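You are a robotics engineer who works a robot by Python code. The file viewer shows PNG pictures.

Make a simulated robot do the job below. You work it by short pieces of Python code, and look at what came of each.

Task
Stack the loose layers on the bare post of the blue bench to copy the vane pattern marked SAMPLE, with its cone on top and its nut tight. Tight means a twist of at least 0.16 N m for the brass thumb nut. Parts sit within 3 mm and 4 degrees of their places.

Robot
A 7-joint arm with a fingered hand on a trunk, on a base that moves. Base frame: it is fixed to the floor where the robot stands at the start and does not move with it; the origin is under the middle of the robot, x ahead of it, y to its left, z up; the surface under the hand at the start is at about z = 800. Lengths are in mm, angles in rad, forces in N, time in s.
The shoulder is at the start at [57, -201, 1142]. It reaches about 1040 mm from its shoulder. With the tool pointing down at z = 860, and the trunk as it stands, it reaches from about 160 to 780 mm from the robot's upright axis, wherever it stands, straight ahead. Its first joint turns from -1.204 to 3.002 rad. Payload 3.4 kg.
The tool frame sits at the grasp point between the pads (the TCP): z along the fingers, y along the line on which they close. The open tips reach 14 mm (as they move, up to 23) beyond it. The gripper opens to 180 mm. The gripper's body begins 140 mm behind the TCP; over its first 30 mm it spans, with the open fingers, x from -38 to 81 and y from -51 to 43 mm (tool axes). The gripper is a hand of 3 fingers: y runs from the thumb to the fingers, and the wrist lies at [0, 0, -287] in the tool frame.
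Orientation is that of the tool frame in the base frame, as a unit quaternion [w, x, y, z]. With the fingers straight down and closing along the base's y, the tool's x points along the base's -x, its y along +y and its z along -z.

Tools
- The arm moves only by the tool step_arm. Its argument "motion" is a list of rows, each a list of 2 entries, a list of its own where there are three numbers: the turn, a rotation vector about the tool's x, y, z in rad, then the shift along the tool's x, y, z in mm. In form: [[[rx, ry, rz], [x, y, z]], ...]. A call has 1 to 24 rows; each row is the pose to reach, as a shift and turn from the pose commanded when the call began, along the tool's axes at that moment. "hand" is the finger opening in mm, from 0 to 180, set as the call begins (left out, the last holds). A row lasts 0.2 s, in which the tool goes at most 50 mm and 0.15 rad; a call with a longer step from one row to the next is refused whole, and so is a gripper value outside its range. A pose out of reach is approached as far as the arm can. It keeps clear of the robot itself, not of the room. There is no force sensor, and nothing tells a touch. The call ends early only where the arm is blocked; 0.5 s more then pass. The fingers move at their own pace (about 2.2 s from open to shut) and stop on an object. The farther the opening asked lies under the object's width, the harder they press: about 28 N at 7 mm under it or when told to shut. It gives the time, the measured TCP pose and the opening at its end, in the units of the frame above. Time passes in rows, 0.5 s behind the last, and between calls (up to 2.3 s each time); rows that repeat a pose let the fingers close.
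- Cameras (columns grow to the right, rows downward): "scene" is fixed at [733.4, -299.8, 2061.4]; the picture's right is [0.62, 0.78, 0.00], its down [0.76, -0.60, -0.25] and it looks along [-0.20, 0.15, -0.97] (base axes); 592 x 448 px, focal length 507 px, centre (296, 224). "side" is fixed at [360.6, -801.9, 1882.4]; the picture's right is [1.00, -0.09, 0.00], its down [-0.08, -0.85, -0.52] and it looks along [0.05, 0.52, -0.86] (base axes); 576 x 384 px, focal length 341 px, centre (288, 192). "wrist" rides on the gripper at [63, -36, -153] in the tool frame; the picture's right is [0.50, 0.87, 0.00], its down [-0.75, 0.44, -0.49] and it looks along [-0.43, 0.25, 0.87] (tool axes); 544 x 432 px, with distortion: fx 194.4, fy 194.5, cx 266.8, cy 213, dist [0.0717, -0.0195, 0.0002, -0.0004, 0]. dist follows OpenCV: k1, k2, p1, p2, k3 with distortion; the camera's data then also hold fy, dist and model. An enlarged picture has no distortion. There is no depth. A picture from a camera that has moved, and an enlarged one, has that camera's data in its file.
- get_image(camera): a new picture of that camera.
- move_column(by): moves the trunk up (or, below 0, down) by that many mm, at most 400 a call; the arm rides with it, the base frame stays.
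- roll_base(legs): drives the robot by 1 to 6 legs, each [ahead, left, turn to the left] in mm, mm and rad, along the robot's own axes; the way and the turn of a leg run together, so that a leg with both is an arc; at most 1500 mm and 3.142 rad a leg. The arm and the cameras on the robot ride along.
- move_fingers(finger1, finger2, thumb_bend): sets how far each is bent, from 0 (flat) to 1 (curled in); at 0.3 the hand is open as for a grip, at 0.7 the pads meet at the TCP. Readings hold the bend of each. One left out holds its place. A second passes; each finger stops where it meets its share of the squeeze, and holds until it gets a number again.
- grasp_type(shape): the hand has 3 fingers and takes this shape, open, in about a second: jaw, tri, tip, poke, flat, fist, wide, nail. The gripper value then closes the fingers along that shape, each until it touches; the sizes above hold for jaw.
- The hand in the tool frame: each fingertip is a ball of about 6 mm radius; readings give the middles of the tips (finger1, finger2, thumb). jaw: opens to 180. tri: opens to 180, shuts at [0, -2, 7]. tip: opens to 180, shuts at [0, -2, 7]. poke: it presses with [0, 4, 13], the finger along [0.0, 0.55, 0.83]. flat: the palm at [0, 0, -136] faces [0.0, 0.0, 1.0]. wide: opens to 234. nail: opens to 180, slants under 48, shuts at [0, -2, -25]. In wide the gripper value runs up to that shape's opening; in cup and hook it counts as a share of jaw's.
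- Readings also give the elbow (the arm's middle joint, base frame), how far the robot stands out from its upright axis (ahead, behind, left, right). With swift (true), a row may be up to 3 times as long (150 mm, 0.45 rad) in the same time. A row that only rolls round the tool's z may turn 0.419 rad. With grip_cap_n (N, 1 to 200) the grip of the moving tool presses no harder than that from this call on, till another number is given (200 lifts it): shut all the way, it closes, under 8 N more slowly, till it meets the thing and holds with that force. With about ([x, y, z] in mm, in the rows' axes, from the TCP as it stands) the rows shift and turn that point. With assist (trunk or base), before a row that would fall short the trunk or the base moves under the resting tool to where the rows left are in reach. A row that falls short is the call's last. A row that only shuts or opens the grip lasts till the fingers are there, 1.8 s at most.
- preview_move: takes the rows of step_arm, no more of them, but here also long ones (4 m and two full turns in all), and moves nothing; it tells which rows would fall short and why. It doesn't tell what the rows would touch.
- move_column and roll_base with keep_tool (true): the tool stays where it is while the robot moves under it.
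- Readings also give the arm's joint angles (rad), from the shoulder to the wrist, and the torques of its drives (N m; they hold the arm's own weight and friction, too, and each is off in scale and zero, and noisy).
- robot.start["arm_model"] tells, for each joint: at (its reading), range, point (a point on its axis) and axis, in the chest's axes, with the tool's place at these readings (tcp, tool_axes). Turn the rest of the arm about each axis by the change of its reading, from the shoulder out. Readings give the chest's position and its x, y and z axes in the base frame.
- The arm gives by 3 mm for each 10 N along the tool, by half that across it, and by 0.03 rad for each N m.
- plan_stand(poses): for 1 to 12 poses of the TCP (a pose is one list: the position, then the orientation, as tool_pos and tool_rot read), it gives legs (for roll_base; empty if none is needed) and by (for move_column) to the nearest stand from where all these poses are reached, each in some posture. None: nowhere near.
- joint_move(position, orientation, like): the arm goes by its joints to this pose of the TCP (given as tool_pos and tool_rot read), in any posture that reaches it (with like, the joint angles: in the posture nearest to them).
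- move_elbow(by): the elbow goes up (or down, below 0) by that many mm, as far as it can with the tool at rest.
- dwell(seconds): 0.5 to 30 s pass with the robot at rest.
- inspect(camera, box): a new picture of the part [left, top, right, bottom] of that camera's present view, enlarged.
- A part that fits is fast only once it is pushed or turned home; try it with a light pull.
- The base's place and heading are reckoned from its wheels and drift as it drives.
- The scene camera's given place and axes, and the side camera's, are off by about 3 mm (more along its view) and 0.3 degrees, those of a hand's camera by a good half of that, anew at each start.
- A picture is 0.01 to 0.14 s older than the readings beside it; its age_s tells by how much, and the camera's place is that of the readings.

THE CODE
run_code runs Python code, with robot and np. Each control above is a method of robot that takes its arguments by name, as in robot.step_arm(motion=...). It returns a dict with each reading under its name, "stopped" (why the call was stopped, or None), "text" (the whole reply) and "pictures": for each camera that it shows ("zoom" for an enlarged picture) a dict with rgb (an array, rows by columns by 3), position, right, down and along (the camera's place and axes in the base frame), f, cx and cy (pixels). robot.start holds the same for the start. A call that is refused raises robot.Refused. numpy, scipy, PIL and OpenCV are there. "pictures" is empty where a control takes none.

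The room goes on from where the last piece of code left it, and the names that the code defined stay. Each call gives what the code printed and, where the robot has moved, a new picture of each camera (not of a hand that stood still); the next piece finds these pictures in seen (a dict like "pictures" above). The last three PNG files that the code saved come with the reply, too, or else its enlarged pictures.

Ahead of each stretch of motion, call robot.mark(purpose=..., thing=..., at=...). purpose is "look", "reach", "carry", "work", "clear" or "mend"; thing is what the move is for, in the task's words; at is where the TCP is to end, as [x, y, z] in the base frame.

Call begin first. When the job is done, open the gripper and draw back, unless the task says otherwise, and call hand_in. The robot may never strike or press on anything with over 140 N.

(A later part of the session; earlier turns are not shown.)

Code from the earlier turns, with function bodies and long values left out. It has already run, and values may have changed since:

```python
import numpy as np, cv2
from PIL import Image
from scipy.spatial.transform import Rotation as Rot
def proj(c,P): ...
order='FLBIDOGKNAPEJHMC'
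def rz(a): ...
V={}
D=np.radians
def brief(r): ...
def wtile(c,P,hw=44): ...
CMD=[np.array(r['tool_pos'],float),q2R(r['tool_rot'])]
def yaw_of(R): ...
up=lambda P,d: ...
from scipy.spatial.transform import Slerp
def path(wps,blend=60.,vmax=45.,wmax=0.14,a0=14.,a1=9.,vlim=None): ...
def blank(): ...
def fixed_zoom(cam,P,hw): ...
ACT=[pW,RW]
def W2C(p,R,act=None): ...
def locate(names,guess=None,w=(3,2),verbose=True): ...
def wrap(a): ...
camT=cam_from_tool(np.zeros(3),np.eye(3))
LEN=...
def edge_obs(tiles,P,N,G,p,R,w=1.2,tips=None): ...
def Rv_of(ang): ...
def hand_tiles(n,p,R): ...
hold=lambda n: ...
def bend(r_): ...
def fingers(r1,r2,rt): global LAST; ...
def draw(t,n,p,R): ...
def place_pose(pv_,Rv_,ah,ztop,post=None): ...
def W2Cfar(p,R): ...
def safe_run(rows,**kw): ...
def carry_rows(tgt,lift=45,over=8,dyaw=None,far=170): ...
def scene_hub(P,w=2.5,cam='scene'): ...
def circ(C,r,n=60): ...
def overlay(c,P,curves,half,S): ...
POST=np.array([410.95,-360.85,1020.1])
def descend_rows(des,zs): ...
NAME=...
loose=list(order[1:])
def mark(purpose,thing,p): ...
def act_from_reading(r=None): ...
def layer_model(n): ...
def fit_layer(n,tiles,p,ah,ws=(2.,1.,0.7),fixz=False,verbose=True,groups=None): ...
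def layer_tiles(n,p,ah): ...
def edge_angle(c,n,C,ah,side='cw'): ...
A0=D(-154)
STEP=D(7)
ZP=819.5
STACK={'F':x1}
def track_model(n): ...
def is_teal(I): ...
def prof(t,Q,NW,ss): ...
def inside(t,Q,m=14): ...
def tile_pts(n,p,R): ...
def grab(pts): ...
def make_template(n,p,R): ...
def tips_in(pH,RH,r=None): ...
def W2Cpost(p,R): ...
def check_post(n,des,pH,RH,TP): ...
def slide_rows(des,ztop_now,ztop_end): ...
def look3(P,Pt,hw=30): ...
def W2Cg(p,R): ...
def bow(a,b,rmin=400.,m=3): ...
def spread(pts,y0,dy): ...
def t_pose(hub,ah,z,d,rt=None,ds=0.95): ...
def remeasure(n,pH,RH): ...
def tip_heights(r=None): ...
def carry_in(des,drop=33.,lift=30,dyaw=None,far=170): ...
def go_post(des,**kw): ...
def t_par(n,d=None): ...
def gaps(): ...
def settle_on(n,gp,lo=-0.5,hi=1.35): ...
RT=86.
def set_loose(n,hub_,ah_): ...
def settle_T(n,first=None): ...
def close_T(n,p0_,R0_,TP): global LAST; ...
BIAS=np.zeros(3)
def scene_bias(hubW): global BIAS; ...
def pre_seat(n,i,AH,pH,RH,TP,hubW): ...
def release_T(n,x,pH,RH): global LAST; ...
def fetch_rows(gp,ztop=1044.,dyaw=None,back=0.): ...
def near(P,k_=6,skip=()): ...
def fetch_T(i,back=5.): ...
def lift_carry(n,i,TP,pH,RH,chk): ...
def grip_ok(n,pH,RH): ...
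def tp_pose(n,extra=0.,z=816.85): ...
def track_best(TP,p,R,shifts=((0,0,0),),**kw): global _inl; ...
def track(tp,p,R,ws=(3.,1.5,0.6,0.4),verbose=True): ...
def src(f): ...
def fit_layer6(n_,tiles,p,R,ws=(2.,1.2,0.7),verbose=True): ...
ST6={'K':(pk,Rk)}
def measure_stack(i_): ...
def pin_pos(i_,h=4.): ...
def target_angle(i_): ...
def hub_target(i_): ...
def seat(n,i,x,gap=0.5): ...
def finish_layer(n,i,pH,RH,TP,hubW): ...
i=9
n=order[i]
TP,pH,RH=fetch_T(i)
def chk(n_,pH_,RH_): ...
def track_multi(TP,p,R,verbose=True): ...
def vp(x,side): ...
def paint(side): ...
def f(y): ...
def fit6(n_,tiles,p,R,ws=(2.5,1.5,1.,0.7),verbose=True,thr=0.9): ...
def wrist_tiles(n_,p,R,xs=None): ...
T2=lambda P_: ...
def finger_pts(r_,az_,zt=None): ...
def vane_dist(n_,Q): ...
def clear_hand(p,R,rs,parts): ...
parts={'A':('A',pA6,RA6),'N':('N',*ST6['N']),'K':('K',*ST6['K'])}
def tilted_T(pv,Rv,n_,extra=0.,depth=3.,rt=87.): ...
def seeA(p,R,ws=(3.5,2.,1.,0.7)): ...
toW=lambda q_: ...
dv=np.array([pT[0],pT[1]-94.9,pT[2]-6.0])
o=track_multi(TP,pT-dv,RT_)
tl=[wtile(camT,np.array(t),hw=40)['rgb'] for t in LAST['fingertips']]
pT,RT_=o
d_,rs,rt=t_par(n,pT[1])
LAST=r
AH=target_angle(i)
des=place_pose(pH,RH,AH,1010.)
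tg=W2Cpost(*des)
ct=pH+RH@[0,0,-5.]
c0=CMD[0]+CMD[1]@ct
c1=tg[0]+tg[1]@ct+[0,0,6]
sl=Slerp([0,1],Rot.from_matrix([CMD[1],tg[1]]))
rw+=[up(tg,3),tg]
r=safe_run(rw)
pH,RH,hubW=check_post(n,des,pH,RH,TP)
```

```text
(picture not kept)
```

```python
ST6['N']=parts['N'][1:]; STACK['N']=np.r_[ST6['N'][0],yaw_of(ST6['N'][1])]
pN,RN=fit6('N',wrist_tiles('N',*ST6['N'],xs=(60,110,160)),*ST6['N'],ws=(3,1.5,1,.7))
print('before',ST6['N'][0],np.degrees(Rot.from_matrix(ST6['N'][1]).as_euler('ZYX')))
def guard(zmax=2.6,wtol=2.5,w0=None):
    dz=LAST['tool_pos'][2]-CMD[0][2]
    assert dz<zmax, 'short of the aim by %.1f'%dz
    if w0: assert abs(LAST['width']-w0)<wtol, 'opening changed'
w0=LAST['width']
des=place_pose(pH+BIAS,RH,AH,hubW[2]); p_,R_=W2C(*des)
r=safe_run([(p_+[0,0,dz_],R_) for dz_ in (-1.5,-4,-7,-10,-12)]); guard(w0=w0)
o=track(TP,pH,RH,ws=(2.5,1.,0.5,0.4))
pr,Rr=act_from_reading(); hw_=pr+Rr@pH; print(hw_)
o_,t=scene_hub(np.r_[POST[:2],hubW[2]-12]); print('   scene',o_['C'][:2]-POST[:2],round(o_['r'],2),o_['inl'])
Image.fromarray(np.hstack([wtile(camT,pH,hw=36)['rgb'][:432],t['rgb'][:432]])).save('c.png')
```

```text
fit6 N [ 410.18 -362.84  915.51] [-97.57   6.04  -1.89] inl [(58, 82), (102, 107), (66, 76)]
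before [ 411.17 -361.61  910.49] [-97.33   2.52  -0.78]
t 290.6 stop None pos [414.3, -457.2, 1003.6] yaw -177.83 z-axis [0.0098, 0.0082] w 86.5 tips [[21.7, 11.4, 9.1], [-21.7, 11.4, 8.7], [0.1, -88.0, 7.3]]
   q [1.602, 1.747, -1.525, 1.808, 1.581, -1.616, -1.546] tq [6.01, 1.03, 10.4, 1.22, -1.03, 0.03, 0.03] elbow [50.9, -372.6, 1275.3] chest [68.4, 201.1, 1274.4] base [58.5, 211.5, 0.003]
   rows 5 meas-cmd [-2.47  1.82  2.31] [-0.0036, -0.0042, -0.0048]
track A hub [ 0.6  93.02  7.14] ang -86.97 pitch 0.53 roll 0.14 inl 159 / 400 med 0.036
[ 410.12 -360.81  998.64]
   scene [ 0.27 -0.94] 8.56 0.7777777777777778
at 291 s; pictures: scene, wrist, side, c.png
```

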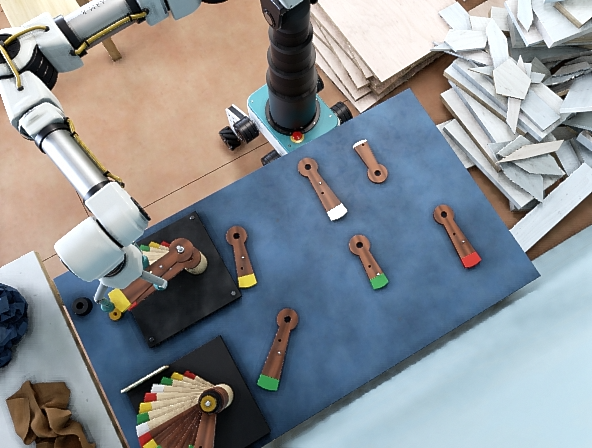

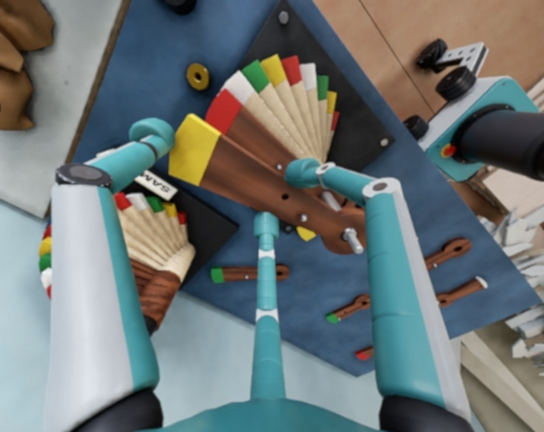

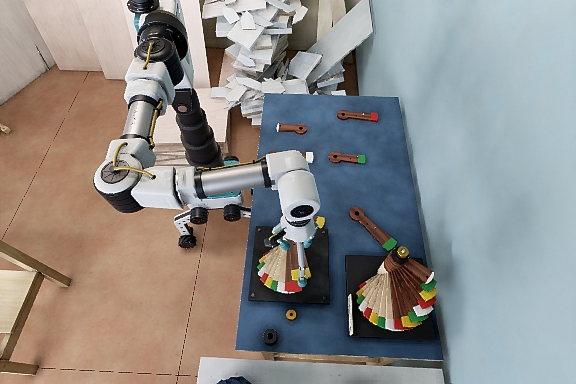

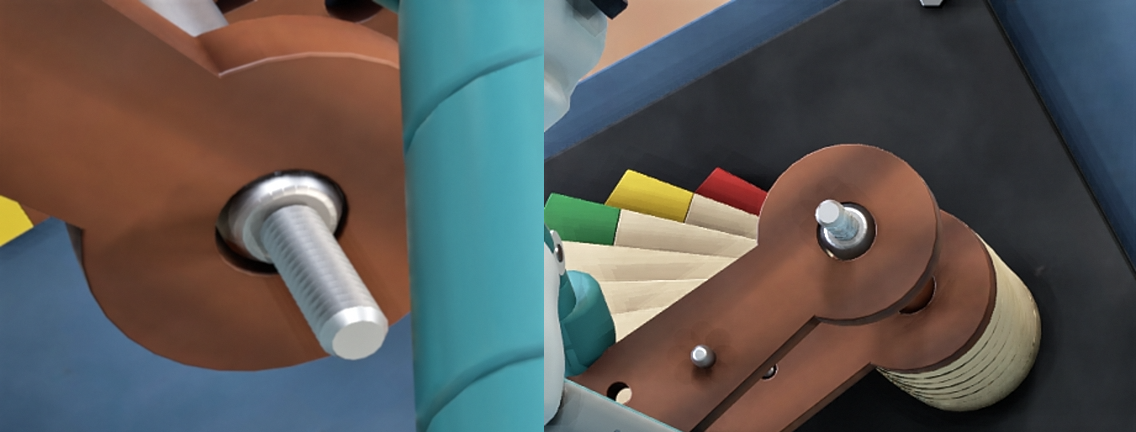

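```python
OCC=[]
_inside=inside
def inside(t,Q):
    ok=_inside(t,Q)
    for n_,p_o,R_o in OCC:
        c_=(t['position']-p_o)@R_o; q_=(Q-p_o)@R_o
        for z_ in (0,-5,-10):
            lam=(z_-q_[:,2])/(c_[2]-q_[:,2]); X_=q_+(c_-q_)*lam[:,None]; X_[:,2]=-5
            ok&=~((vane_dist(n_,X_)<3)&(lam>0))
    return ok
locate(near(np.r_[POST[:2],0],7,skip=('A',)),act_from_reading(),w=(4,2.5))
OCC=[('A',ACT[0]+ACT[1]@pH,ACT[1]@RH)]
p_,R_=ST6['N']; tF=layer_tiles('N',p_,yaw_of(R_)); tW_=wrist_tiles('N',p_,R_,xs=(0,60,110,160))
a1=fit6('N',tF,p_,R_,ws=(3,2,1.2,.7)); a2=fit6('N',tW_,p_,R_,ws=(3,2,1.2,.7)); a3=fit6('N',tW_+tF,p_,R_,ws=(3,2,1.2,.7))
OCC=[]
def ov(t,n_,p,R):
    im=t['rgb'].copy(); P_=layer_model(n_)[0]
    for u_ in proj(t,p+P_@R.T): cv2.circle(im,(int(round(u_[0])),int(round(u_[1]))),1,(0,255,0),-1)
    return im[:384,:544]
Image.fromarray(np.vstack([np.hstack([ov(t,'N',*a3) for t in tF]),np.hstack([ov(t,'N',*a3) for t in (tW_+tW_)[:4]])])).save('c.png')
```

```text
locate w67 ['Phub', 'Ehub', 'Mhub', 'Mhole', 'Chole'] rms px 0.07 
   tool [ 416.46 -454.42 1003.77] yaw -177.43 z [0.0089, 0.0073] vs guess [ 1.86 -0.62 -1.33] [-0.0009, 0.0009, 0.0009]
fit6 N [ 411.87 -361.31  912.18] [-97.81   4.23  11.33] inl [(5, 5), (23, 36), (0, 0), (59, 91)]
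fit6 N [ 411.51 -361.45  911.02] [-96.99   1.1    2.94] inl [(25, 34), (14, 21), (26, 26), (27, 27)]
fit6 N [ 411.56 -361.82  910.88] [-97.5    2.27   0.01] inl [(24, 33), (13, 21), (26, 26), (29, 29), (2, 5), (18, 34), (0, 0), (54, 94)]
at 291 s; pictures: none, as the robot has not moved
```

View /workdir/runs/start0/c.png

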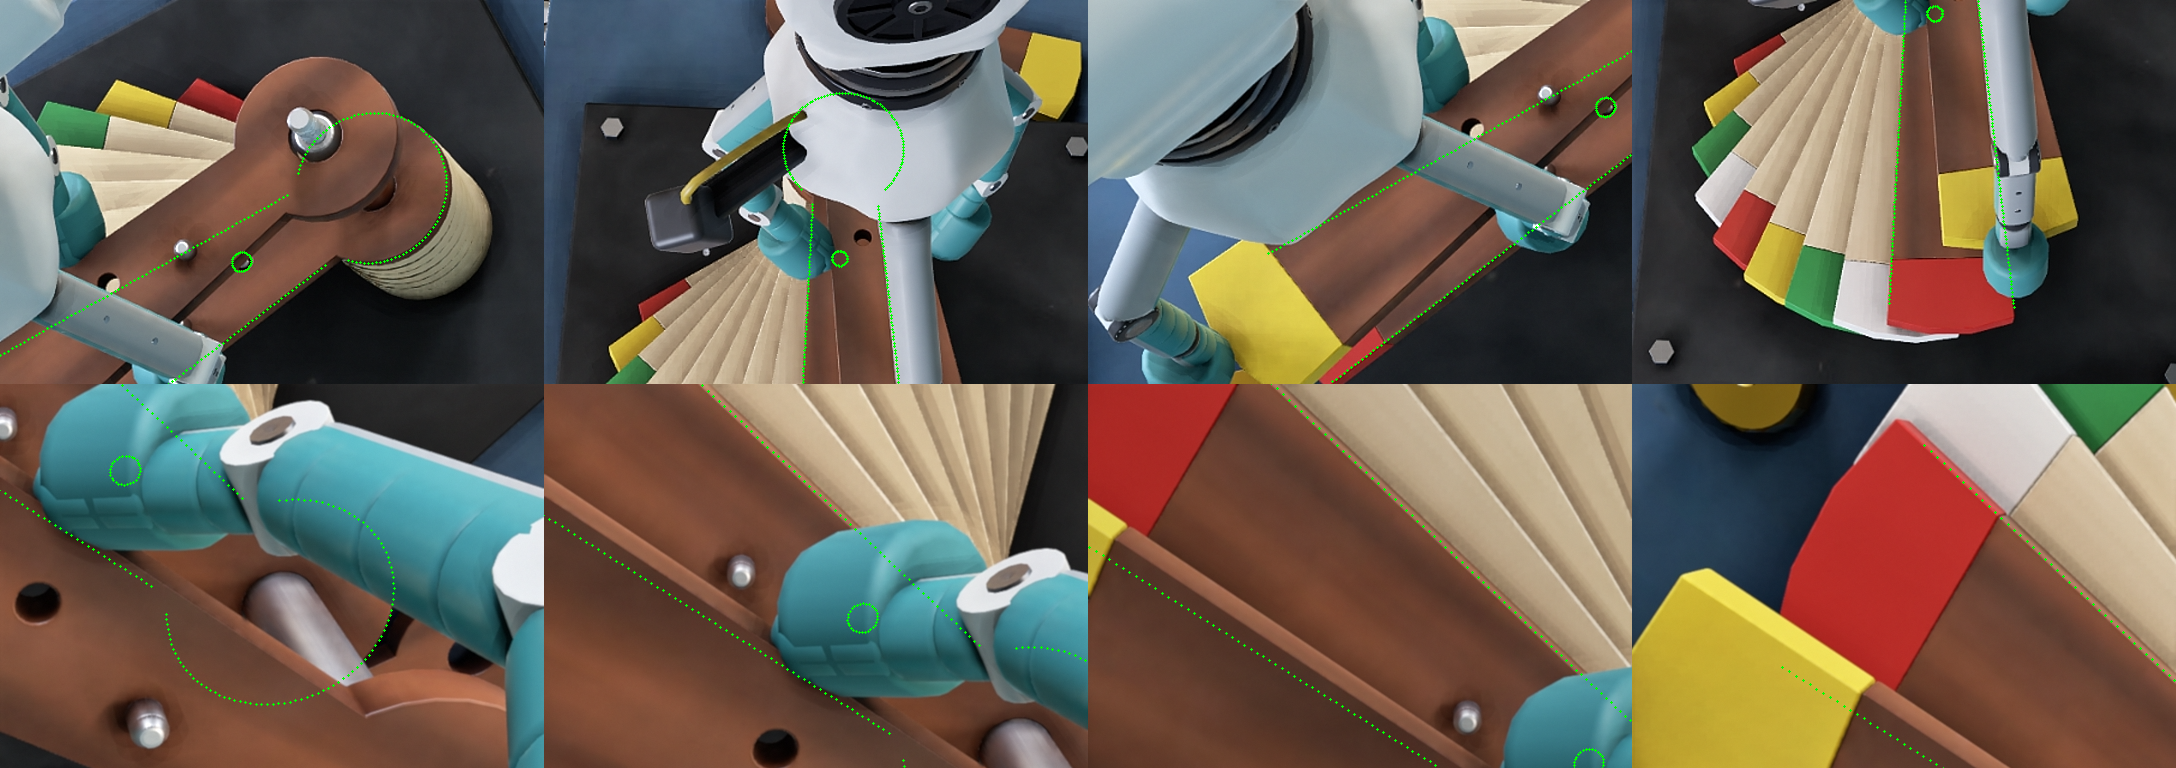

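```python
def seat_checked(n_,i_,pH_,RH_,TP_,w0):
    guard(3.,w0=w0); AH_=target_angle(i_); zt=ZP+10*(i_+1)+11
    o=track(TP_,pH_,RH_,ws=(1.5,1.,0.5,0.4)); assert o is not None, 'track lost'
    pr,Rr=act_from_reading(); hb=pr+Rr@pH_; print('   by readings: hub',hb,'angle %.2f'%np.degrees(yaw_of(Rr@RH_)))
    pz=np.r_[POST[:2],hb[2]]; x=fit_layer(n_,layer_tiles(n_,pz,AH_),pz,yaw_of(Rr@RH_),ws=(2.,1.2,0.7))
    assert abs(x[2]-zt)<3.5 and abs(x[2]-hb[2])<2.5 and abs(wrap(x[3]-AH_))<D(2.5) and np.linalg.norm(x[:2]-POST[:2])<2, 'pre-seat check'
    x[2]=(x[2]+hb[2])/2
    x=seat(n_,i_,x,gap=0.2); guard(3.5,w0=w0)
    assert abs(x[2]-(ZP+10*(i_+1)))<2.5, 'seat check'
    return x
zt=ZP+10*(i+1)+11; H_=998.6-zt+1.3
r=safe_run([(CMD[0]+[0,0,-(H_-1.3)*f_+0],CMD[1].copy()) for f_ in (0.08,0.25,0.5,0.75,0.93,1.0)])
x=seat_checked(n,i,pH,RH,TP,w0)
release_T(n,x,pH,RH)
```

```text
t 292.3 stop None pos [415.5, -459.1, 934.8] yaw -177.71 z-axis [0.0078, 0.0082] w 86.2 tips [[21.7, 11.4, 9.1], [-21.7, 11.4, 8.7], [0.1, -88.0, 7.3]]
   q [1.506, 1.74, -1.62, 1.798, 1.555, -1.428, -1.55] tq [6.02, 3.62, 10.5, 0.75, -1.23, 0.0, 0.04] elbow [54.5, -375.5, 1276.6] chest [68.4, 201.2, 1274.4] base [58.5, 211.5, 0.003]
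   rows 6 meas-cmd [-1.27 -0.08  1.61] [-0.0036, -0.0022, -0.0028]
track A hub [ 0.47 93.14  7.07] ang -86.93 pitch 0.50 roll 0.19 inl 152 / 400 med 0.026
   by readings: hub [ 411.12 -362.72  929.84] angle -90.47
layer A hub [ 411.6  -361.69  930.89] angle -90.48 inl 229 / 340 bias -0.11
   seat: turn 0.08 dz -10.7 shift [-0.52  0.31]
t 293.6 stop None pos [414.6, -458.3, 923.6] yaw -177.94 z-axis [0.0098, 0.0102] w 86.2 tips [[21.7, 11.4, 9.1], [-21.7, 11.4, 8.7], [0.1, -88.0, 7.3]]
   q [1.491, 1.737, -1.635, 1.792, 1.553, -1.395, -1.55] tq [5.92, 2.89, 10.1, 0.5, -0.95, -0.02, -0.04] elbow [56.1, -373.7, 1276.4] chest [68.4, 201.2, 1274.4] base [58.5, 211.5, 0.003]
   rows 5 meas-cmd [-1.79  0.4   1.08] [-0.0016, -0.0041, -0.0083]
layer A hub [ 411.07 -361.67  919.85] angle -90.48 inl 254 / 338 bias -0.09
t 294.9 stop None pos [414.6, -458.8, 923.1] yaw -177.83 z-axis [0.0098, 0.0082] w 92.4 tips [[29.8, 15.2, 9.6], [-30.1, 15.9, 8.9], [0.4, -87.6, 7.2]]
   q [1.489, 1.737, -1.637, 1.796, 1.548, -1.393, -1.548] tq [6.49, 3.43, 10.4, 1.42, -0.53, -0.09, -0.02] elbow [55.9, -376.5, 1277.4] chest [68.4, 200.7, 1274.4] base [58.5, 211.5, 0.003]
   tips in vane [[79.3, -25.1, -3.4], [75.4, 34.7, -2.3], [180.4, 9.9, -1.9]]
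at 295 s; pictures: scene, wrist, side, c.png
```

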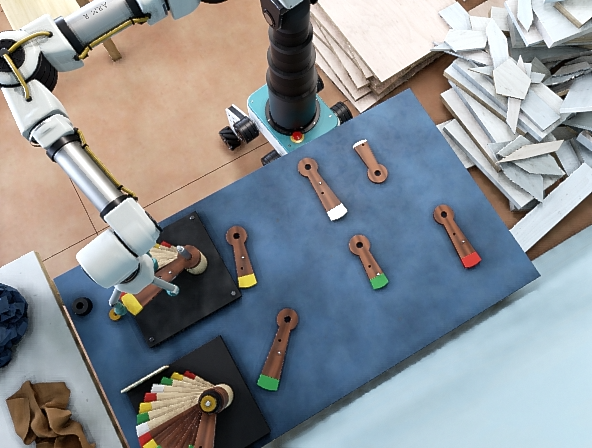

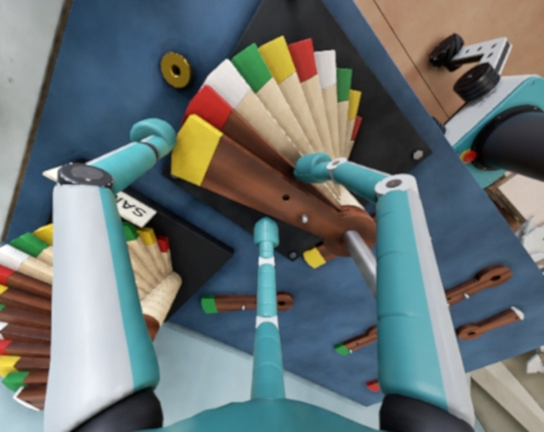

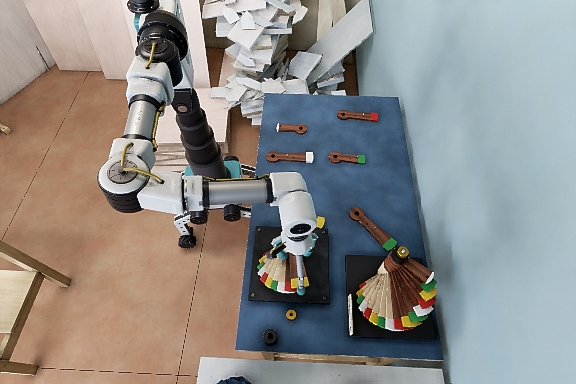

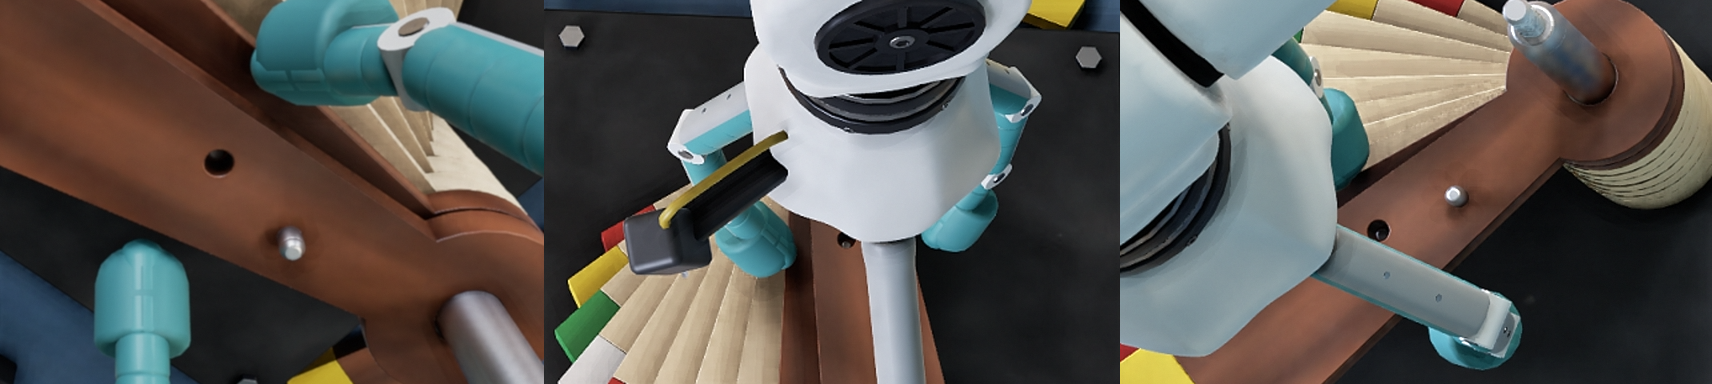

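```python
o=track(TP,pH,RH,ws=(2.5,1.5,.6,.4))
Ph=x[:3]+rz(x[3])@[V[n]['rh'],0,0]
t1=fixed_zoom('scene',Ph,12); t2=fixed_zoom('side',Ph,12); t3=wtile(camT,pH+RH@[V[n]['rh'],0,0],hw=16); t4=wtile(camT,pH+RH@[30,-18,-8],hw=40)
def sc(t): return cv2.resize(t['rgb'],(544,420))
Image.fromarray(np.vstack([np.hstack([sc(t1),sc(t2)]),np.hstack([sc(t3),sc(t4)])])).save('c.png')
```

```text
track A hub [ 0.21 93.95  4.29] ang -86.83 pitch -1.02 roll 1.42 inl 180 / 400 med 0.019
at 295 s; pictures: c.png
```

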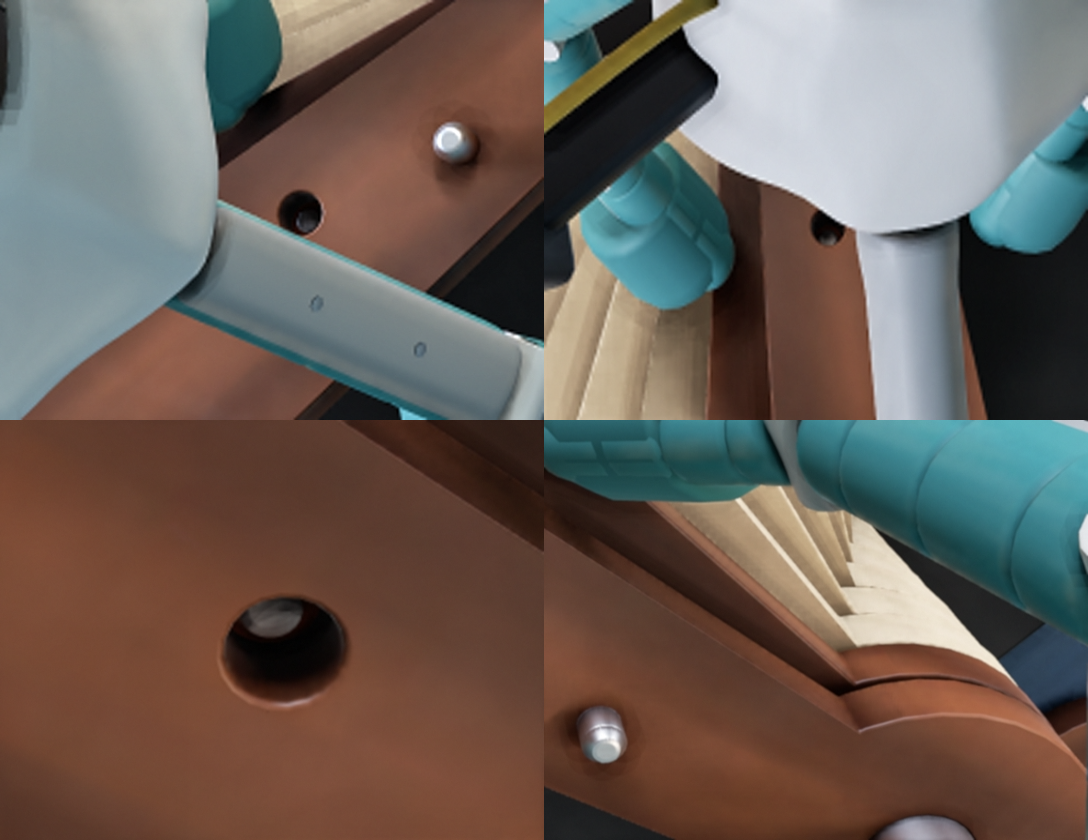

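```python
SPOST=np.array([700.,-493.])
def clear_room(rows,rs,vane=None):
    """least clearance of fingers, hand camera and a held vane to the sample and our own stack"""
    best={}
    for p,R in rows:
        p=p+[0,3.5,1.5]; Wp=[];rad=[]
        for r_,az_ in zip(rs,(30,150,270)):
            P_,ra=finger_pts(r_,az_); Wp.append(p+P_@R.T); rad.append(ra)
        Wp.append((p+R@[66,-38,-160])[None]); rad.append([32.]); Wp.append((p+R@[0,0,-185])[None]); rad.append([52.])
        if vane is not None:
            n_,pv,Rv=vane; Q=layer_model(n_)[0]-[0,0,5]; Wp.append(p+(pv+Q@Rv.T)@R.T); rad.append(np.full(len(Q),5.))
        Wp=np.vstack(Wp); rad=np.concatenate(rad)
        d=np.hypot(np.maximum(np.linalg.norm(Wp[:,:2]-SPOST,axis=1)-26,0),np.maximum(Wp[:,2]-1021,0))
        for j_,m_ in enumerate(order):
            d=np.minimum(d,vane_dist(m_,(Wp-np.r_[SPOST,ZP+10*(j_+1)])@rz(A0+j_*STEP)))
        best['sample']=min(best.get('sample',1e9),float((d-rad).min()))
        d=np.hypot(np.maximum(np.linalg.norm(Wp[:,:2]-POST[:2],axis=1)-8,0),np.maximum(Wp[:,2]-1021,0))
        best['post']=min(best.get('post',1e9),float((d-rad).min()))
    return {k_:round(v,1) for k_,v in best.items()}
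def tp_pose(n,extra=0.,z=817.1):
    d=LEN[n]+4.5-(RT+1.3)-1.8+extra
    return t_pose(V[n]['hub'],V[n]['ah'],z,d,rt=88,ds=0.65)
rw,h_=fetch_rows(tp_pose('P',8.),back=5.); print(len(rw),h_,clear_room(rw,(35,35,88)))
for q_ in rw: print(q_[0].round(0),round(np.degrees(yaw_of(q_[1]))),end='; ')
```

```text
16 26 {'sample': 14.5, 'post': 59.5}
[ 417. -464.  924.] -177; [ 417. -464.  934.] -177; [ 417. -464.  963.] -177; [ 417. -464. 1006.] -177; [ 422. -462. 1051.] -177; [ 463. -445. 1056.] -174; [ 506. -428. 1054.] -170; [ 548. -411. 1049.] -166; [ 581. -397. 1020.] -162; [ 609. -386.  985.] -159; [ 637. -375.  951.] -155; [ 665. -363.  916.] -152; [ 688. -354.  887.] -149; [ 704. -348.  864.] -146; [ 707. -346.  848.] -145; [ 707. -346.  841.] -145;
at 295 s; pictures: none, as the robot has not moved
```

```python
def fetch_rows2(gp,back=5.,side=(0,0),ztop=1044.,h=26):
    tgt=W2Cg(*up(gp,h))
    p0=CMD[0]-back*np.r_[CMD[1][:2,1],0]; y0=yaw_of(CMD[1]); p1=tgt[0]; dy=wrap(yaw_of(tgt[1])-y0)
    d=p1[:2]-p0[:2]; L=np.linalg.norm(d); f=min(0.7,150/L)
    top=np.r_[p0[:2],ztop+14]; mid=np.r_[p0[:2]+d*f+side,ztop+8]; pre=p1+[0,0,22]
    pts=np.array([top,mid,(mid+pre)/2+np.r_[np.array(side)*0.4,0],pre])
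    wps=[(top,CMD[1].copy())]+spread(pts,y0,dy*0.97)+[tgt]
    keep=list(CMD); CMD[0]=p0+[0,0,1.0]; first=[(CMD[0].copy(),CMD[1].copy())]
    rows=first+path(wps,blend=[24,70,70,17],vmax=49,wmax=0.148,a0=20,a1=12)
    CMD[0],CMD[1]=keep
    return rows,h
def grip_T(i_,rows,h):
    n_=order[i_]; gb=tp_pose(n_,8.)
    if order[i_-1] in loose: loose.remove(order[i_-1])
    mark('reach',NAME[n_],W2Cg(*tp_pose(n_))[0])
    r=safe_run(rows)
    locate(near(gb[0],7),up(gb,h),w=(5,2.5))
    measure_stack(i_-1)
    p0_,R0_=settle_T(n_)
    TP=make_template(n_,p0_,R0_)
    pH,RH=close_T(n_,p0_,R0_,TP); grip_ok(n_,pH,RH)
    return TP,pH,RH
i=10; n=order[i]
rw,h_=fetch_rows2(tp_pose(n,8.),side=(0,30)); cl=clear_room(rw,(35,35,88)); print(NAME[n],len(rw),cl)
assert cl['sample']>25 and cl['post']>15
TP,pH,RH=grip_T(i,rw,h_)
blank()
```

```text
layer 11 (dark, green tip) 16 {'sample': 26.0, 'post': 52.2}
t 298.7 stop None pos [708.8, -346.1, 839.5] yaw -145.45 z-axis [-0.0037, 0.0051] w 94.7 tips [[30.5, 17.3, 7.8], [-30.7, 17.2, 8.0], [-0.7, -88.2, 8.0]]
   q [1.361, 0.866, -1.557, 0.923, 1.548, -1.351, -2.115] tq [22.93, 5.32, 7.33, 0.82, -1.05, -0.01, 0.02] elbow [353.8, -263.6, 1209.3] chest [72.4, 203.8, 1273.4] base [58.5, 211.5, 0.003]
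   rows 16 meas-cmd [ 1.66  0.22 -1.4 ] [-0.0009, -0.0005, -0.0047]
locate w68 ['Phub', 'Phole', 'Hhole', 'Mhole', 'Ehole', 'Chub'] rms px 0.13 
   tool [ 708.54 -339.96  841.69] yaw -144.99 z [-0.0031, 0.0054] vs guess [ 1.21  1.08 -1.41] [-0.0007, -0.0011, -0.0018]
layer6 A hub [ 411.28 -361.58  919.67] angle -90.25 tip up -2.74 deg, ccw edge up 1.27 deg inl 651 / 868
   off sample: 0.75 deg, hub z +0.17
t 300.2 stop None pos [701.3, -341.5, 816.3] yaw -145.45 z-axis [-0.0012, 0.0038] w 94.9 tips [[30.5, 17.3, 7.8], [-30.7, 17.2, 8.0], [0.6, -88.3, 6.9]]
   q [1.328, 0.869, -1.583, 0.939, 1.557, -1.297, -2.1] tq [22.57, 5.67, 7.63, 0.76, -0.89, -0.09, -0.02] elbow [349.2, -264.8, 1207.3] chest [71.3, 204.5, 1276.6] base [58.5, 211.5, 0.003]
   rows 6 meas-cmd [-0.03 -0.64  0.29] [-0.0029, -0.0041, -0.0065]
locate w69 ['Mhole'] rms px 0.00 
   tool [ 702.71 -334.82  816.68] yaw -144.88 z [-0.0043, 0.0049] vs guess [-0.02 -0.31 -0.42] [-0.0011, 0.0, 0.0]
   gaps [ 0.66  0.62 -0.04]
measure P [ 654.36 -263.77  811.68] ah -58.29 rh 52.81 8.445394972304923 1.0 3.38959271237097 1.0
flat [-1.33 85.9   5.56] -86.58695953047993
   tips in vane [[70.4, -27.7, -2.7], [66.8, 33.4, -2.9], [174.0, 8.4, -2.5]]
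t 301.3 stop None pos [701.2, -341.4, 816.3] yaw -145.45 z-axis [-0.0043, 0.007] w 85.9 tips [[22.5, 9.8, 8.1], [-19.9, 10.3, 8.4], [0.1, -89.1, 7.6]]
   q [1.328, 0.867, -1.583, 0.937, 1.559, -1.299, -2.101] tq [22.67, 4.79, 7.44, 0.3, -0.89, -0.12, -0.04] elbow [348.8, -262.9, 1207.3] chest [71.4, 204.6, 1276.6] base [58.5, 211.5, 0.003]
track P hub [ 2.18 83.14  5.68] ang -87.41 pitch 0.61 roll -0.11 inl 353 / 415 med 0.018
   tips in vane [[74.2, -17.0, -3.2], [71.7, 25.3, -3.5], [171.9, 9.8, -3.8]]
   thumb to end 4.2 ok
at 301 s; pictures: scene, wrist, side, c.png
```

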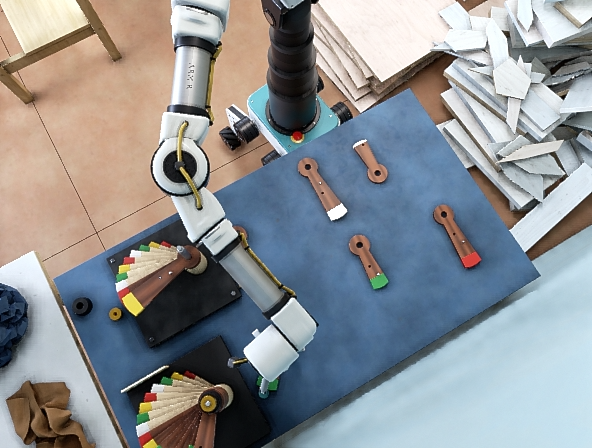

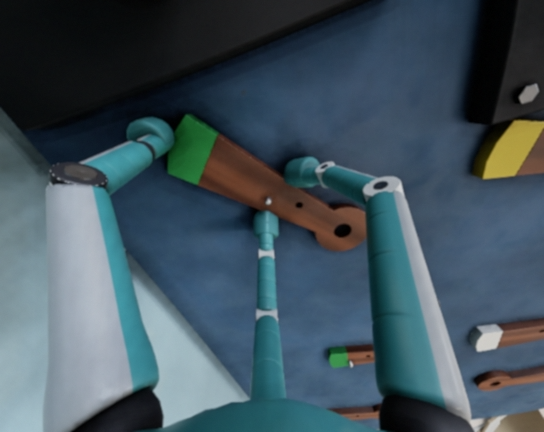

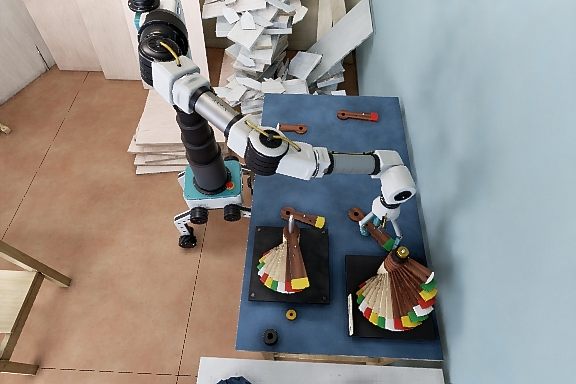

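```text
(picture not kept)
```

```python
def carry_in2(des,side=(0,0),drop=33.,lift=30,far=150):
    tg=W2Cpost(*des); top=up(tg,drop)
    p0=CMD[0]; y0=yaw_of(CMD[1]); p1=top[0]; dy=wrap(yaw_of(tg[1])-y0)
    d=p1[:2]-p0[:2]; L=np.linalg.norm(d); f=max(0.2,1-far/L)
    mid=np.r_[p0[:2]+d*f+side,p1[2]+8]; s0=p0+[0,0,lift]
    pts=np.array([s0,(s0+mid)/2+np.r_[np.array(side)*0.5,0],mid,p1+[0,0,6]])
    sp=spread(pts,y0,dy); sp[-1]=(sp[-1][0],tg[1])
    rows=path([(s0,CMD[1].copy())]+sp+[top],blend=[min(35,lift*0.6),70,70,5],vmax=49,wmax=0.148,a0=14,a1=11)
    return rows,[up(tg,z_) for z_ in (drop-9,13,4,0)]
def lift_check(n_,i_,TP,pH,RH):
    mark('carry',NAME[n_],W2Cpost(*place_pose(pH,RH,target_angle(i_),ZP+10*(i_+1)))[0])
    r=safe_run([(CMD[0]+[0,0,z_],CMD[1].copy()) for z_ in (4,13,21,25)])
    pH,RH=track_multi(TP,pH,RH); tips_in(pH,RH)
    assert grip_ok(n_,pH,RH); return pH,RH
pH,RH=lift_check(n,i,TP,pH,RH)
des=place_pose(pH,RH,target_angle(i),1010.)
a_,b_=carry_in2(des,side=(0,35)); cl=clear_room(a_,(25,25,88),(n,pH,RH)); print(len(a_),cl)
assert cl['sample']>22 and cl['post']>8
r=safe_run(a_+b_)
pH,RH,hubW=check_post(n,des,pH,RH,TP); tips_in(pH,RH); scene_bias(hubW)
blank()
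```

```text
t 302.7 stop None pos [700.5, -340.9, 841.4] yaw -145.45 z-axis [-0.0037, 0.0051] w 85.9 tips [[20.9, 11.0, 8.4], [-20.8, 11.0, 8.3], [-0.8, -87.9, 6.8]]
   q [1.36, 0.901, -1.571, 0.995, 1.546, -1.339, -2.075] tq [23.75, 4.95, 8.05, 0.33, -0.91, -0.18, -0.05] elbow [345.8, -274.2, 1214.5] chest [71.5, 204.5, 1276.6] base [58.5, 211.5, 0.003]
   rows 4 meas-cmd [-0.83 -0.04  0.39] [-0.0016, -0.0016, -0.0065]
track P hub [ 1.49 84.04  5.98] ang -87.17 pitch 0.58 roll 0.20 inl 298 / 415 med 0.021
   tips in vane [[73.9, -15.8, -3.2], [71.8, 25.9, -3.0], [171.6, 10.8, -2.5]]
   thumb to end 3.9 ok
13 {'sample': 32.8, 'post': 17.4}
t 306.4 stop None pos [424.9, -448.3, 1013.3] yaw -171.28 z-axis [0.0014, 0.0081] w 85.8 tips [[20.9, 11.0, 8.4], [-20.8, 11.0, 8.3], [-0.8, -87.9, 6.8]]
   q [1.587, 1.721, -1.478, 1.808, 1.593, -1.651, -1.634] tq [6.61, 1.75, 10.58, 0.71, -1.1, -0.02, -0.05] elbow [61.4, -374.7, 1278.4] chest [69.1, 202.3, 1272.9] base [58.4, 211.5, 0.003]
   rows 17 meas-cmd [-0.89  0.04  0.45] [-0.0023, 0.001, -0.0038]
locate w70 ['Ehub', 'Mhub', 'Mhole', 'Chole'] rms px 0.04 
   tool [ 425.57 -444.54 1015.27] yaw -170.88 z [0.0023, 0.0099] vs guess [-0.48 -0.95  0.11] [-0.0006, 0.0, -0.004]
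track P hub [ 1.51 83.96  5.82] ang -87.19 pitch 0.53 roll 0.12 inl 200 / 415 med 0.034
   hub W [ 410.79 -361.83 1010.23] minus post [-0.16 -0.98] angle -83.69 tilt [-0.07 -0.02]
   scene [ 0.28 -0.43] 8.52 0.9027777777777778
   tips in vane [[73.8, -15.8, -3.3], [71.8, 25.9, -3.1], [171.5, 10.7, -2.5]]
   bias [-0.42  0.37  0.01]
at 306 s; pictures: scene, wrist, side, c.png
```

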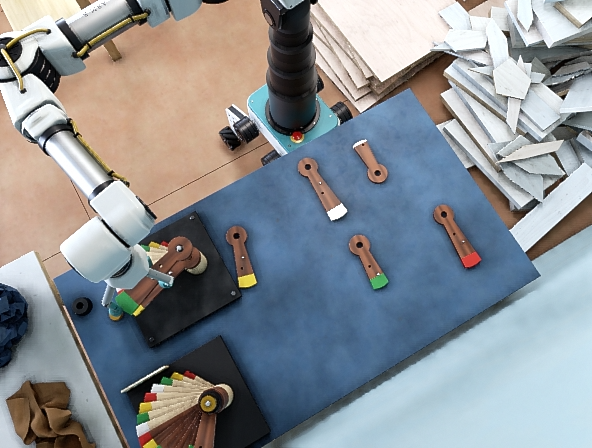

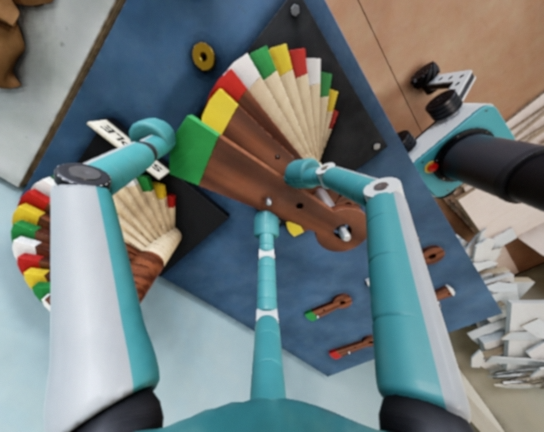

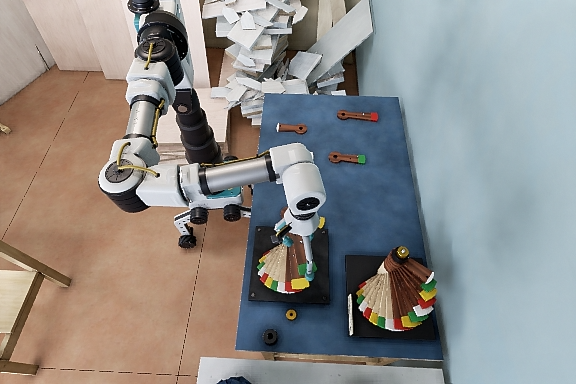

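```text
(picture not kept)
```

```python
def put_down(n_,i_,pH_,RH_,TP_,hubW_):
    w0=LAST['width']; AH_=target_angle(i_); zt=ZP+10*(i_+1)+11
    des=place_pose(pH_+BIAS,RH_,AH_,hubW_[2]); p_,R_=W2C(*des); z0=LAST['tool_pos'][2]
    H=hubW_[2]-zt; d1=hubW_[2]-997.5 if H>30 else H
    r=safe_run([(p_+[0,0,-d1*f_],R_) for f_ in (0.14,0.36,0.6,0.83,1.)]); guard(3.,w0=w0)
    if H>30:
        o=track(TP_,pH_,RH_,ws=(2.,1.,0.5,0.4)); assert o is not None and abs(o[0][2]-pH_[2])<1.5, 'caught'
        H2=H-d1; m=int(np.clip(np.ceil(H2/16)+1,3,6)); fs=(1-np.cos(np.linspace(0,np.pi,m+1)[1:]))/2
        r=safe_run([(CMD[0]+[0,0,-H2*f_],CMD[1].copy()) for f_ in fs])
    return seat_checked(n_,i_,pH_,RH_,TP_,w0)
x=put_down(n,i,pH,RH,TP,hubW)
release_T(n,x,pH,RH)
```

```text
t 307.9 stop None pos [424.9, -448.0, 1001.1] yaw -171.28 z-axis [0.0014, 0.0081] w 86.0 tips [[20.9, 11.0, 8.4], [-21.2, 10.4, 7.7], [-0.8, -87.9, 6.8]]
   q [1.567, 1.726, -1.496, 1.817, 1.588, -1.614, -1.632] tq [6.17, 0.92, 9.99, 1.63, -0.47, -0.11, 0.01] elbow [57.0, -373.1, 1277.0] chest [69.1, 201.8, 1273.0] base [58.5, 211.5, 0.003]
   rows 5 meas-cmd [-1.   -0.26  0.96] [-0.0019, -0.0003, -0.0074]
track P hub [ 1.35 83.53  5.38] ang -87.11 pitch 0.31 roll 0.07 inl 184 / 415 med 0.034
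t 309.4 stop None pos [424.0, -447.7, 944.2] yaw -171.28 z-axis [0.0014, 0.0081] w 86.0 tips [[20.9, 11.0, 8.4], [-21.2, 10.4, 7.7], [-0.8, -87.9, 6.8]]
   q [1.485, 1.721, -1.571, 1.81, 1.564, -1.459, -1.634] tq [6.48, 3.54, 10.22, 1.29, -0.78, -0.05, 0.03] elbow [63.7, -376.9, 1275.9] chest [69.0, 201.8, 1272.9] base [58.5, 211.6, 0.003]
   rows 5 meas-cmd [-1.9   0.04  1.06] [-0.0019, -0.0003, -0.0074]
track P hub [ 1.39 83.67  5.29] ang -87.14 pitch 0.20 roll 0.08 inl 208 / 415 med 0.029
   by readings: hub [ 409.59 -361.58  940.53] angle -83.75
layer P hub [ 411.24 -360.68  941.05] angle -83.63 inl 201 / 305 bias -0.13
   seat: turn 0.15 dz -11.1 shift [-0.19 -0.49]
t 310.6 stop None pos [424.4, -448.9, 931.6] yaw -170.71 z-axis [-0.0011, 0.0139] w 85.9 tips [[20.9, 11.0, 8.4], [-21.2, 10.4, 7.7], [-0.8, -87.9, 6.8]]
   q [1.468, 1.714, -1.587, 1.798, 1.562, -1.429, -1.646] tq [6.04, 2.92, 9.63, 1.09, -0.44, 0.0, -0.05] elbow [66.5, -373.8, 1278.6] chest [69.1, 202.0, 1272.9] base [58.5, 211.5, 0.003]
   rows 5 meas-cmd [-1.53 -0.7  -0.45] [0.0039, 0.0021, 0.0001]
layer P hub [ 410.84 -361.27  931.22] angle -82.79 inl 203 / 279 bias -0.17
t 312.0 stop None pos [425.5, -447.9, 932.0] yaw -170.82 z-axis [-0.0006, 0.008] w 93.3 tips [[31.1, 15.7, 8.1], [-30.9, 16.5, 8.8], [-0.3, -86.8, 9.1]]
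   q [1.468, 1.714, -1.588, 1.803, 1.557, -1.428, -1.642] tq [6.88, 3.3, 10.21, 2.54, 0.06, -0.23, 0.04] elbow [63.8, -376.0, 1276.5] chest [68.0, 201.6, 1273.2] base [58.5, 211.5, 0.003]
   tips in vane [[69.6, -26.2, -3.0], [65.8, 35.7, -3.5], [170.4, 10.2, -4.8]]
at 312 s; pictures: scene, wrist, side, c.png
```

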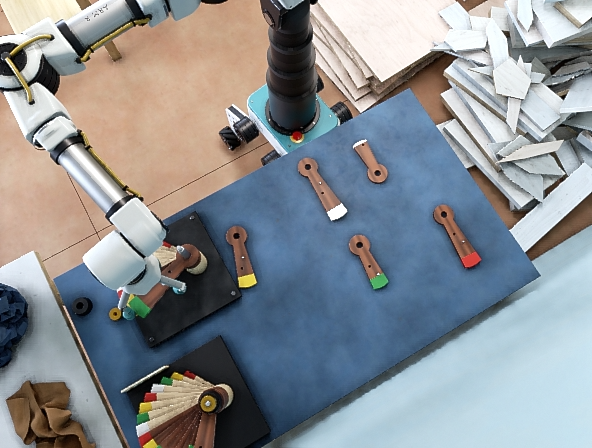

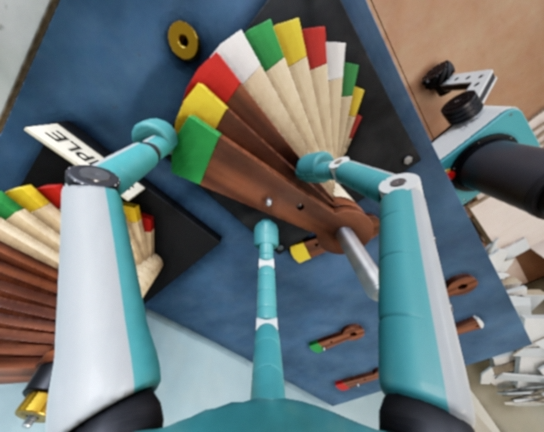

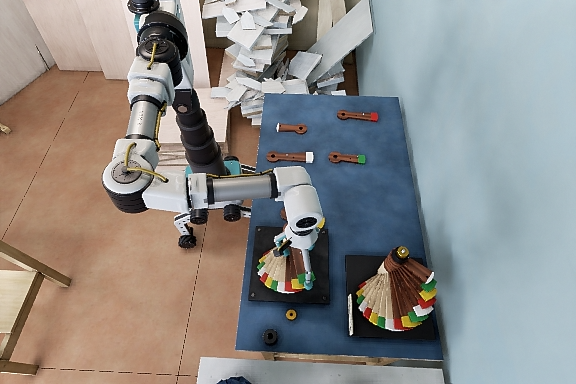

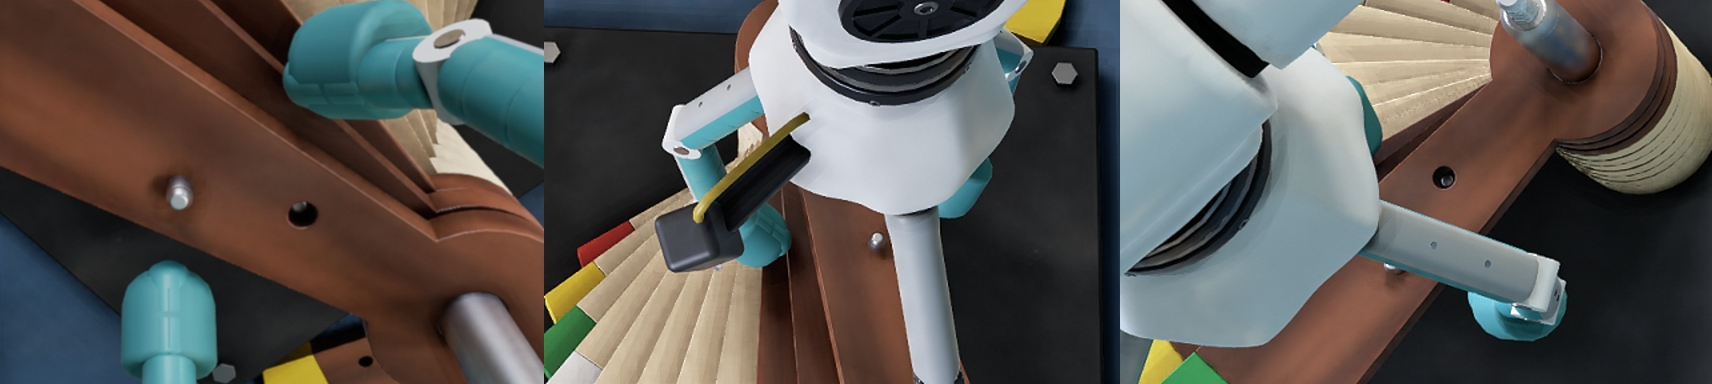

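```python
i=11; n=order[i]
rw,h_=fetch_rows(tp_pose(n,8.),back=5.); cl=clear_room(rw,(35,35,88)); print(NAME[n],len(rw),cl)
assert cl['sample']>25 and cl['post']>10
TP,pH,RH=grip_T(i,rw,h_)
blank()
```

```text
layer 12 (dark, white tip) 18 {'sample': 168.9, 'post': 24.7}
t 316.6 stop None pos [459.6, 2.8, 839.9] yaw -97.38 z-axis [-0.0098, 0.002] w 94.9 tips [[30.5, 18.6, 7.7], [-30.9, 16.9, 6.5], [0.6, -88.4, 6.9]]
   q [1.346, 1.059, -1.78, 2.37, 1.18, -1.374, -1.649] tq [14.72, 4.13, 8.38, 3.67, -1.03, -0.03, -0.06] elbow [294.1, -307.1, 1212.3] chest [70.0, 204.2, 1273.4] base [58.5, 211.5, 0.003]
   rows 18 meas-cmd [ 0.16  1.13 -1.  ] [0.0011, 0.0025, -0.0077]
locate w71 ['Ehub', 'Ehole', 'Chub', 'Chole', 'Mhub', 'Jhub'] rms px 0.12 
   tool [458.48   7.14 841.95] yaw -96.95 z [-0.0085, 0.0026] vs guess [ 0.24  1.19 -1.15] [0.0017, 0.0011, -0.0055]
layer6 P hub [ 410.74 -361.97  929.65] angle -83.01 tip up -3.14 deg, ccw edge up 2.65 deg inl 632 / 867
   off sample: 0.99 deg, hub z +0.15
t 318.3 stop None pos [452.0, 1.2, 814.7] yaw -96.97 z-axis [-0.0017, -0.0041] w 95.0 tips [[30.5, 18.6, 7.7], [-30.9, 16.9, 6.5], [0.6, -88.4, 6.9]]
   q [1.302, 1.056, -1.829, 2.358, 1.094, -1.332, -1.641] tq [15.03, 3.77, 7.84, 4.51, -0.97, -0.03, 0.03] elbow [292.6, -311.7, 1203.1] chest [68.9, 203.8, 1275.1] base [58.5, 211.5, 0.003]
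   rows 6 meas-cmd [ 0.75 -0.21 -1.05] [-0.0033, -0.0045, -0.0061]
locate w72 ['Chub', 'Chole', 'Mhub'] rms px 0.02 
   tool [450.22   5.09 817.15] yaw -96.47 z [-0.003, -0.0036] vs guess [-0.07 -1.79  0.05] [-0.0044, -0.0043, 0.003]
   gaps [1.16 0.92 0.77]
measure E [374.41  16.12 811.68] ah -10.61 rh 81.08 8.508642370002976 1.0 3.449341284455155 1.0
flat [-2.45 76.57  5.65] -85.85867329000222
   tips in vane [[60.2, -28.7, -2.1], [57.5, 32.7, -1.1], [164.8, 8.9, -1.7]]
t 319.6 stop None pos [452.3, 0.8, 817.2] yaw -96.81 z-axis [-0.003, -0.0027] w 85.3 tips [[19.6, 10.4, 9.2], [-20.1, 11.3, 9.0], [0.7, -86.6, 7.4]]
   q [1.304, 1.056, -1.829, 2.358, 1.098, -1.333, -1.641] tq [13.64, 4.29, 7.09, 3.91, -0.56, 0.08, -0.04] elbow [292.1, -309.4, 1207.1] chest [68.6, 203.9, 1275.1] base [58.4, 211.5, 0.003]
track E hub [-0.2  75.02  7.  ] ang -86.41 pitch 0.11 roll -0.22 inl 367 / 403 med 0.014
   tips in vane [[65.7, -15.7, -2.3], [62.3, 23.8, -2.2], [161.4, 9.2, -0.8]]
   thumb to end 3.6 ok
at 320 s; pictures: scene, wrist, side, c.png
```

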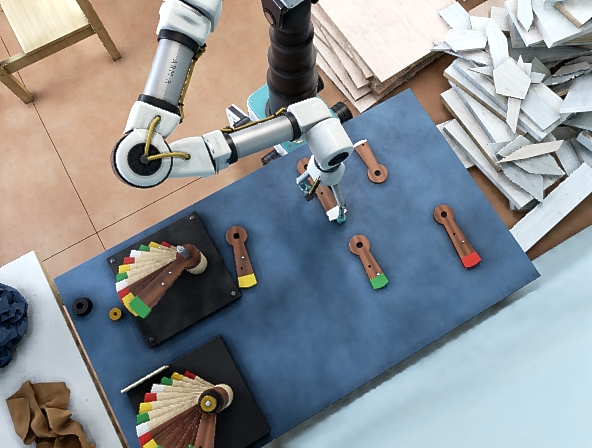

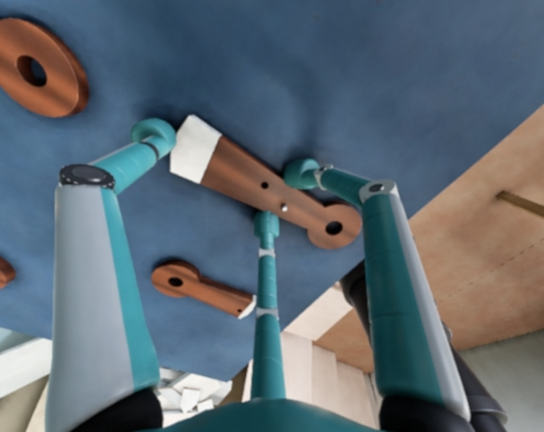

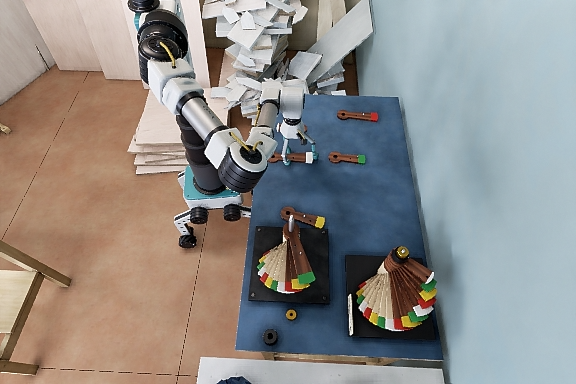

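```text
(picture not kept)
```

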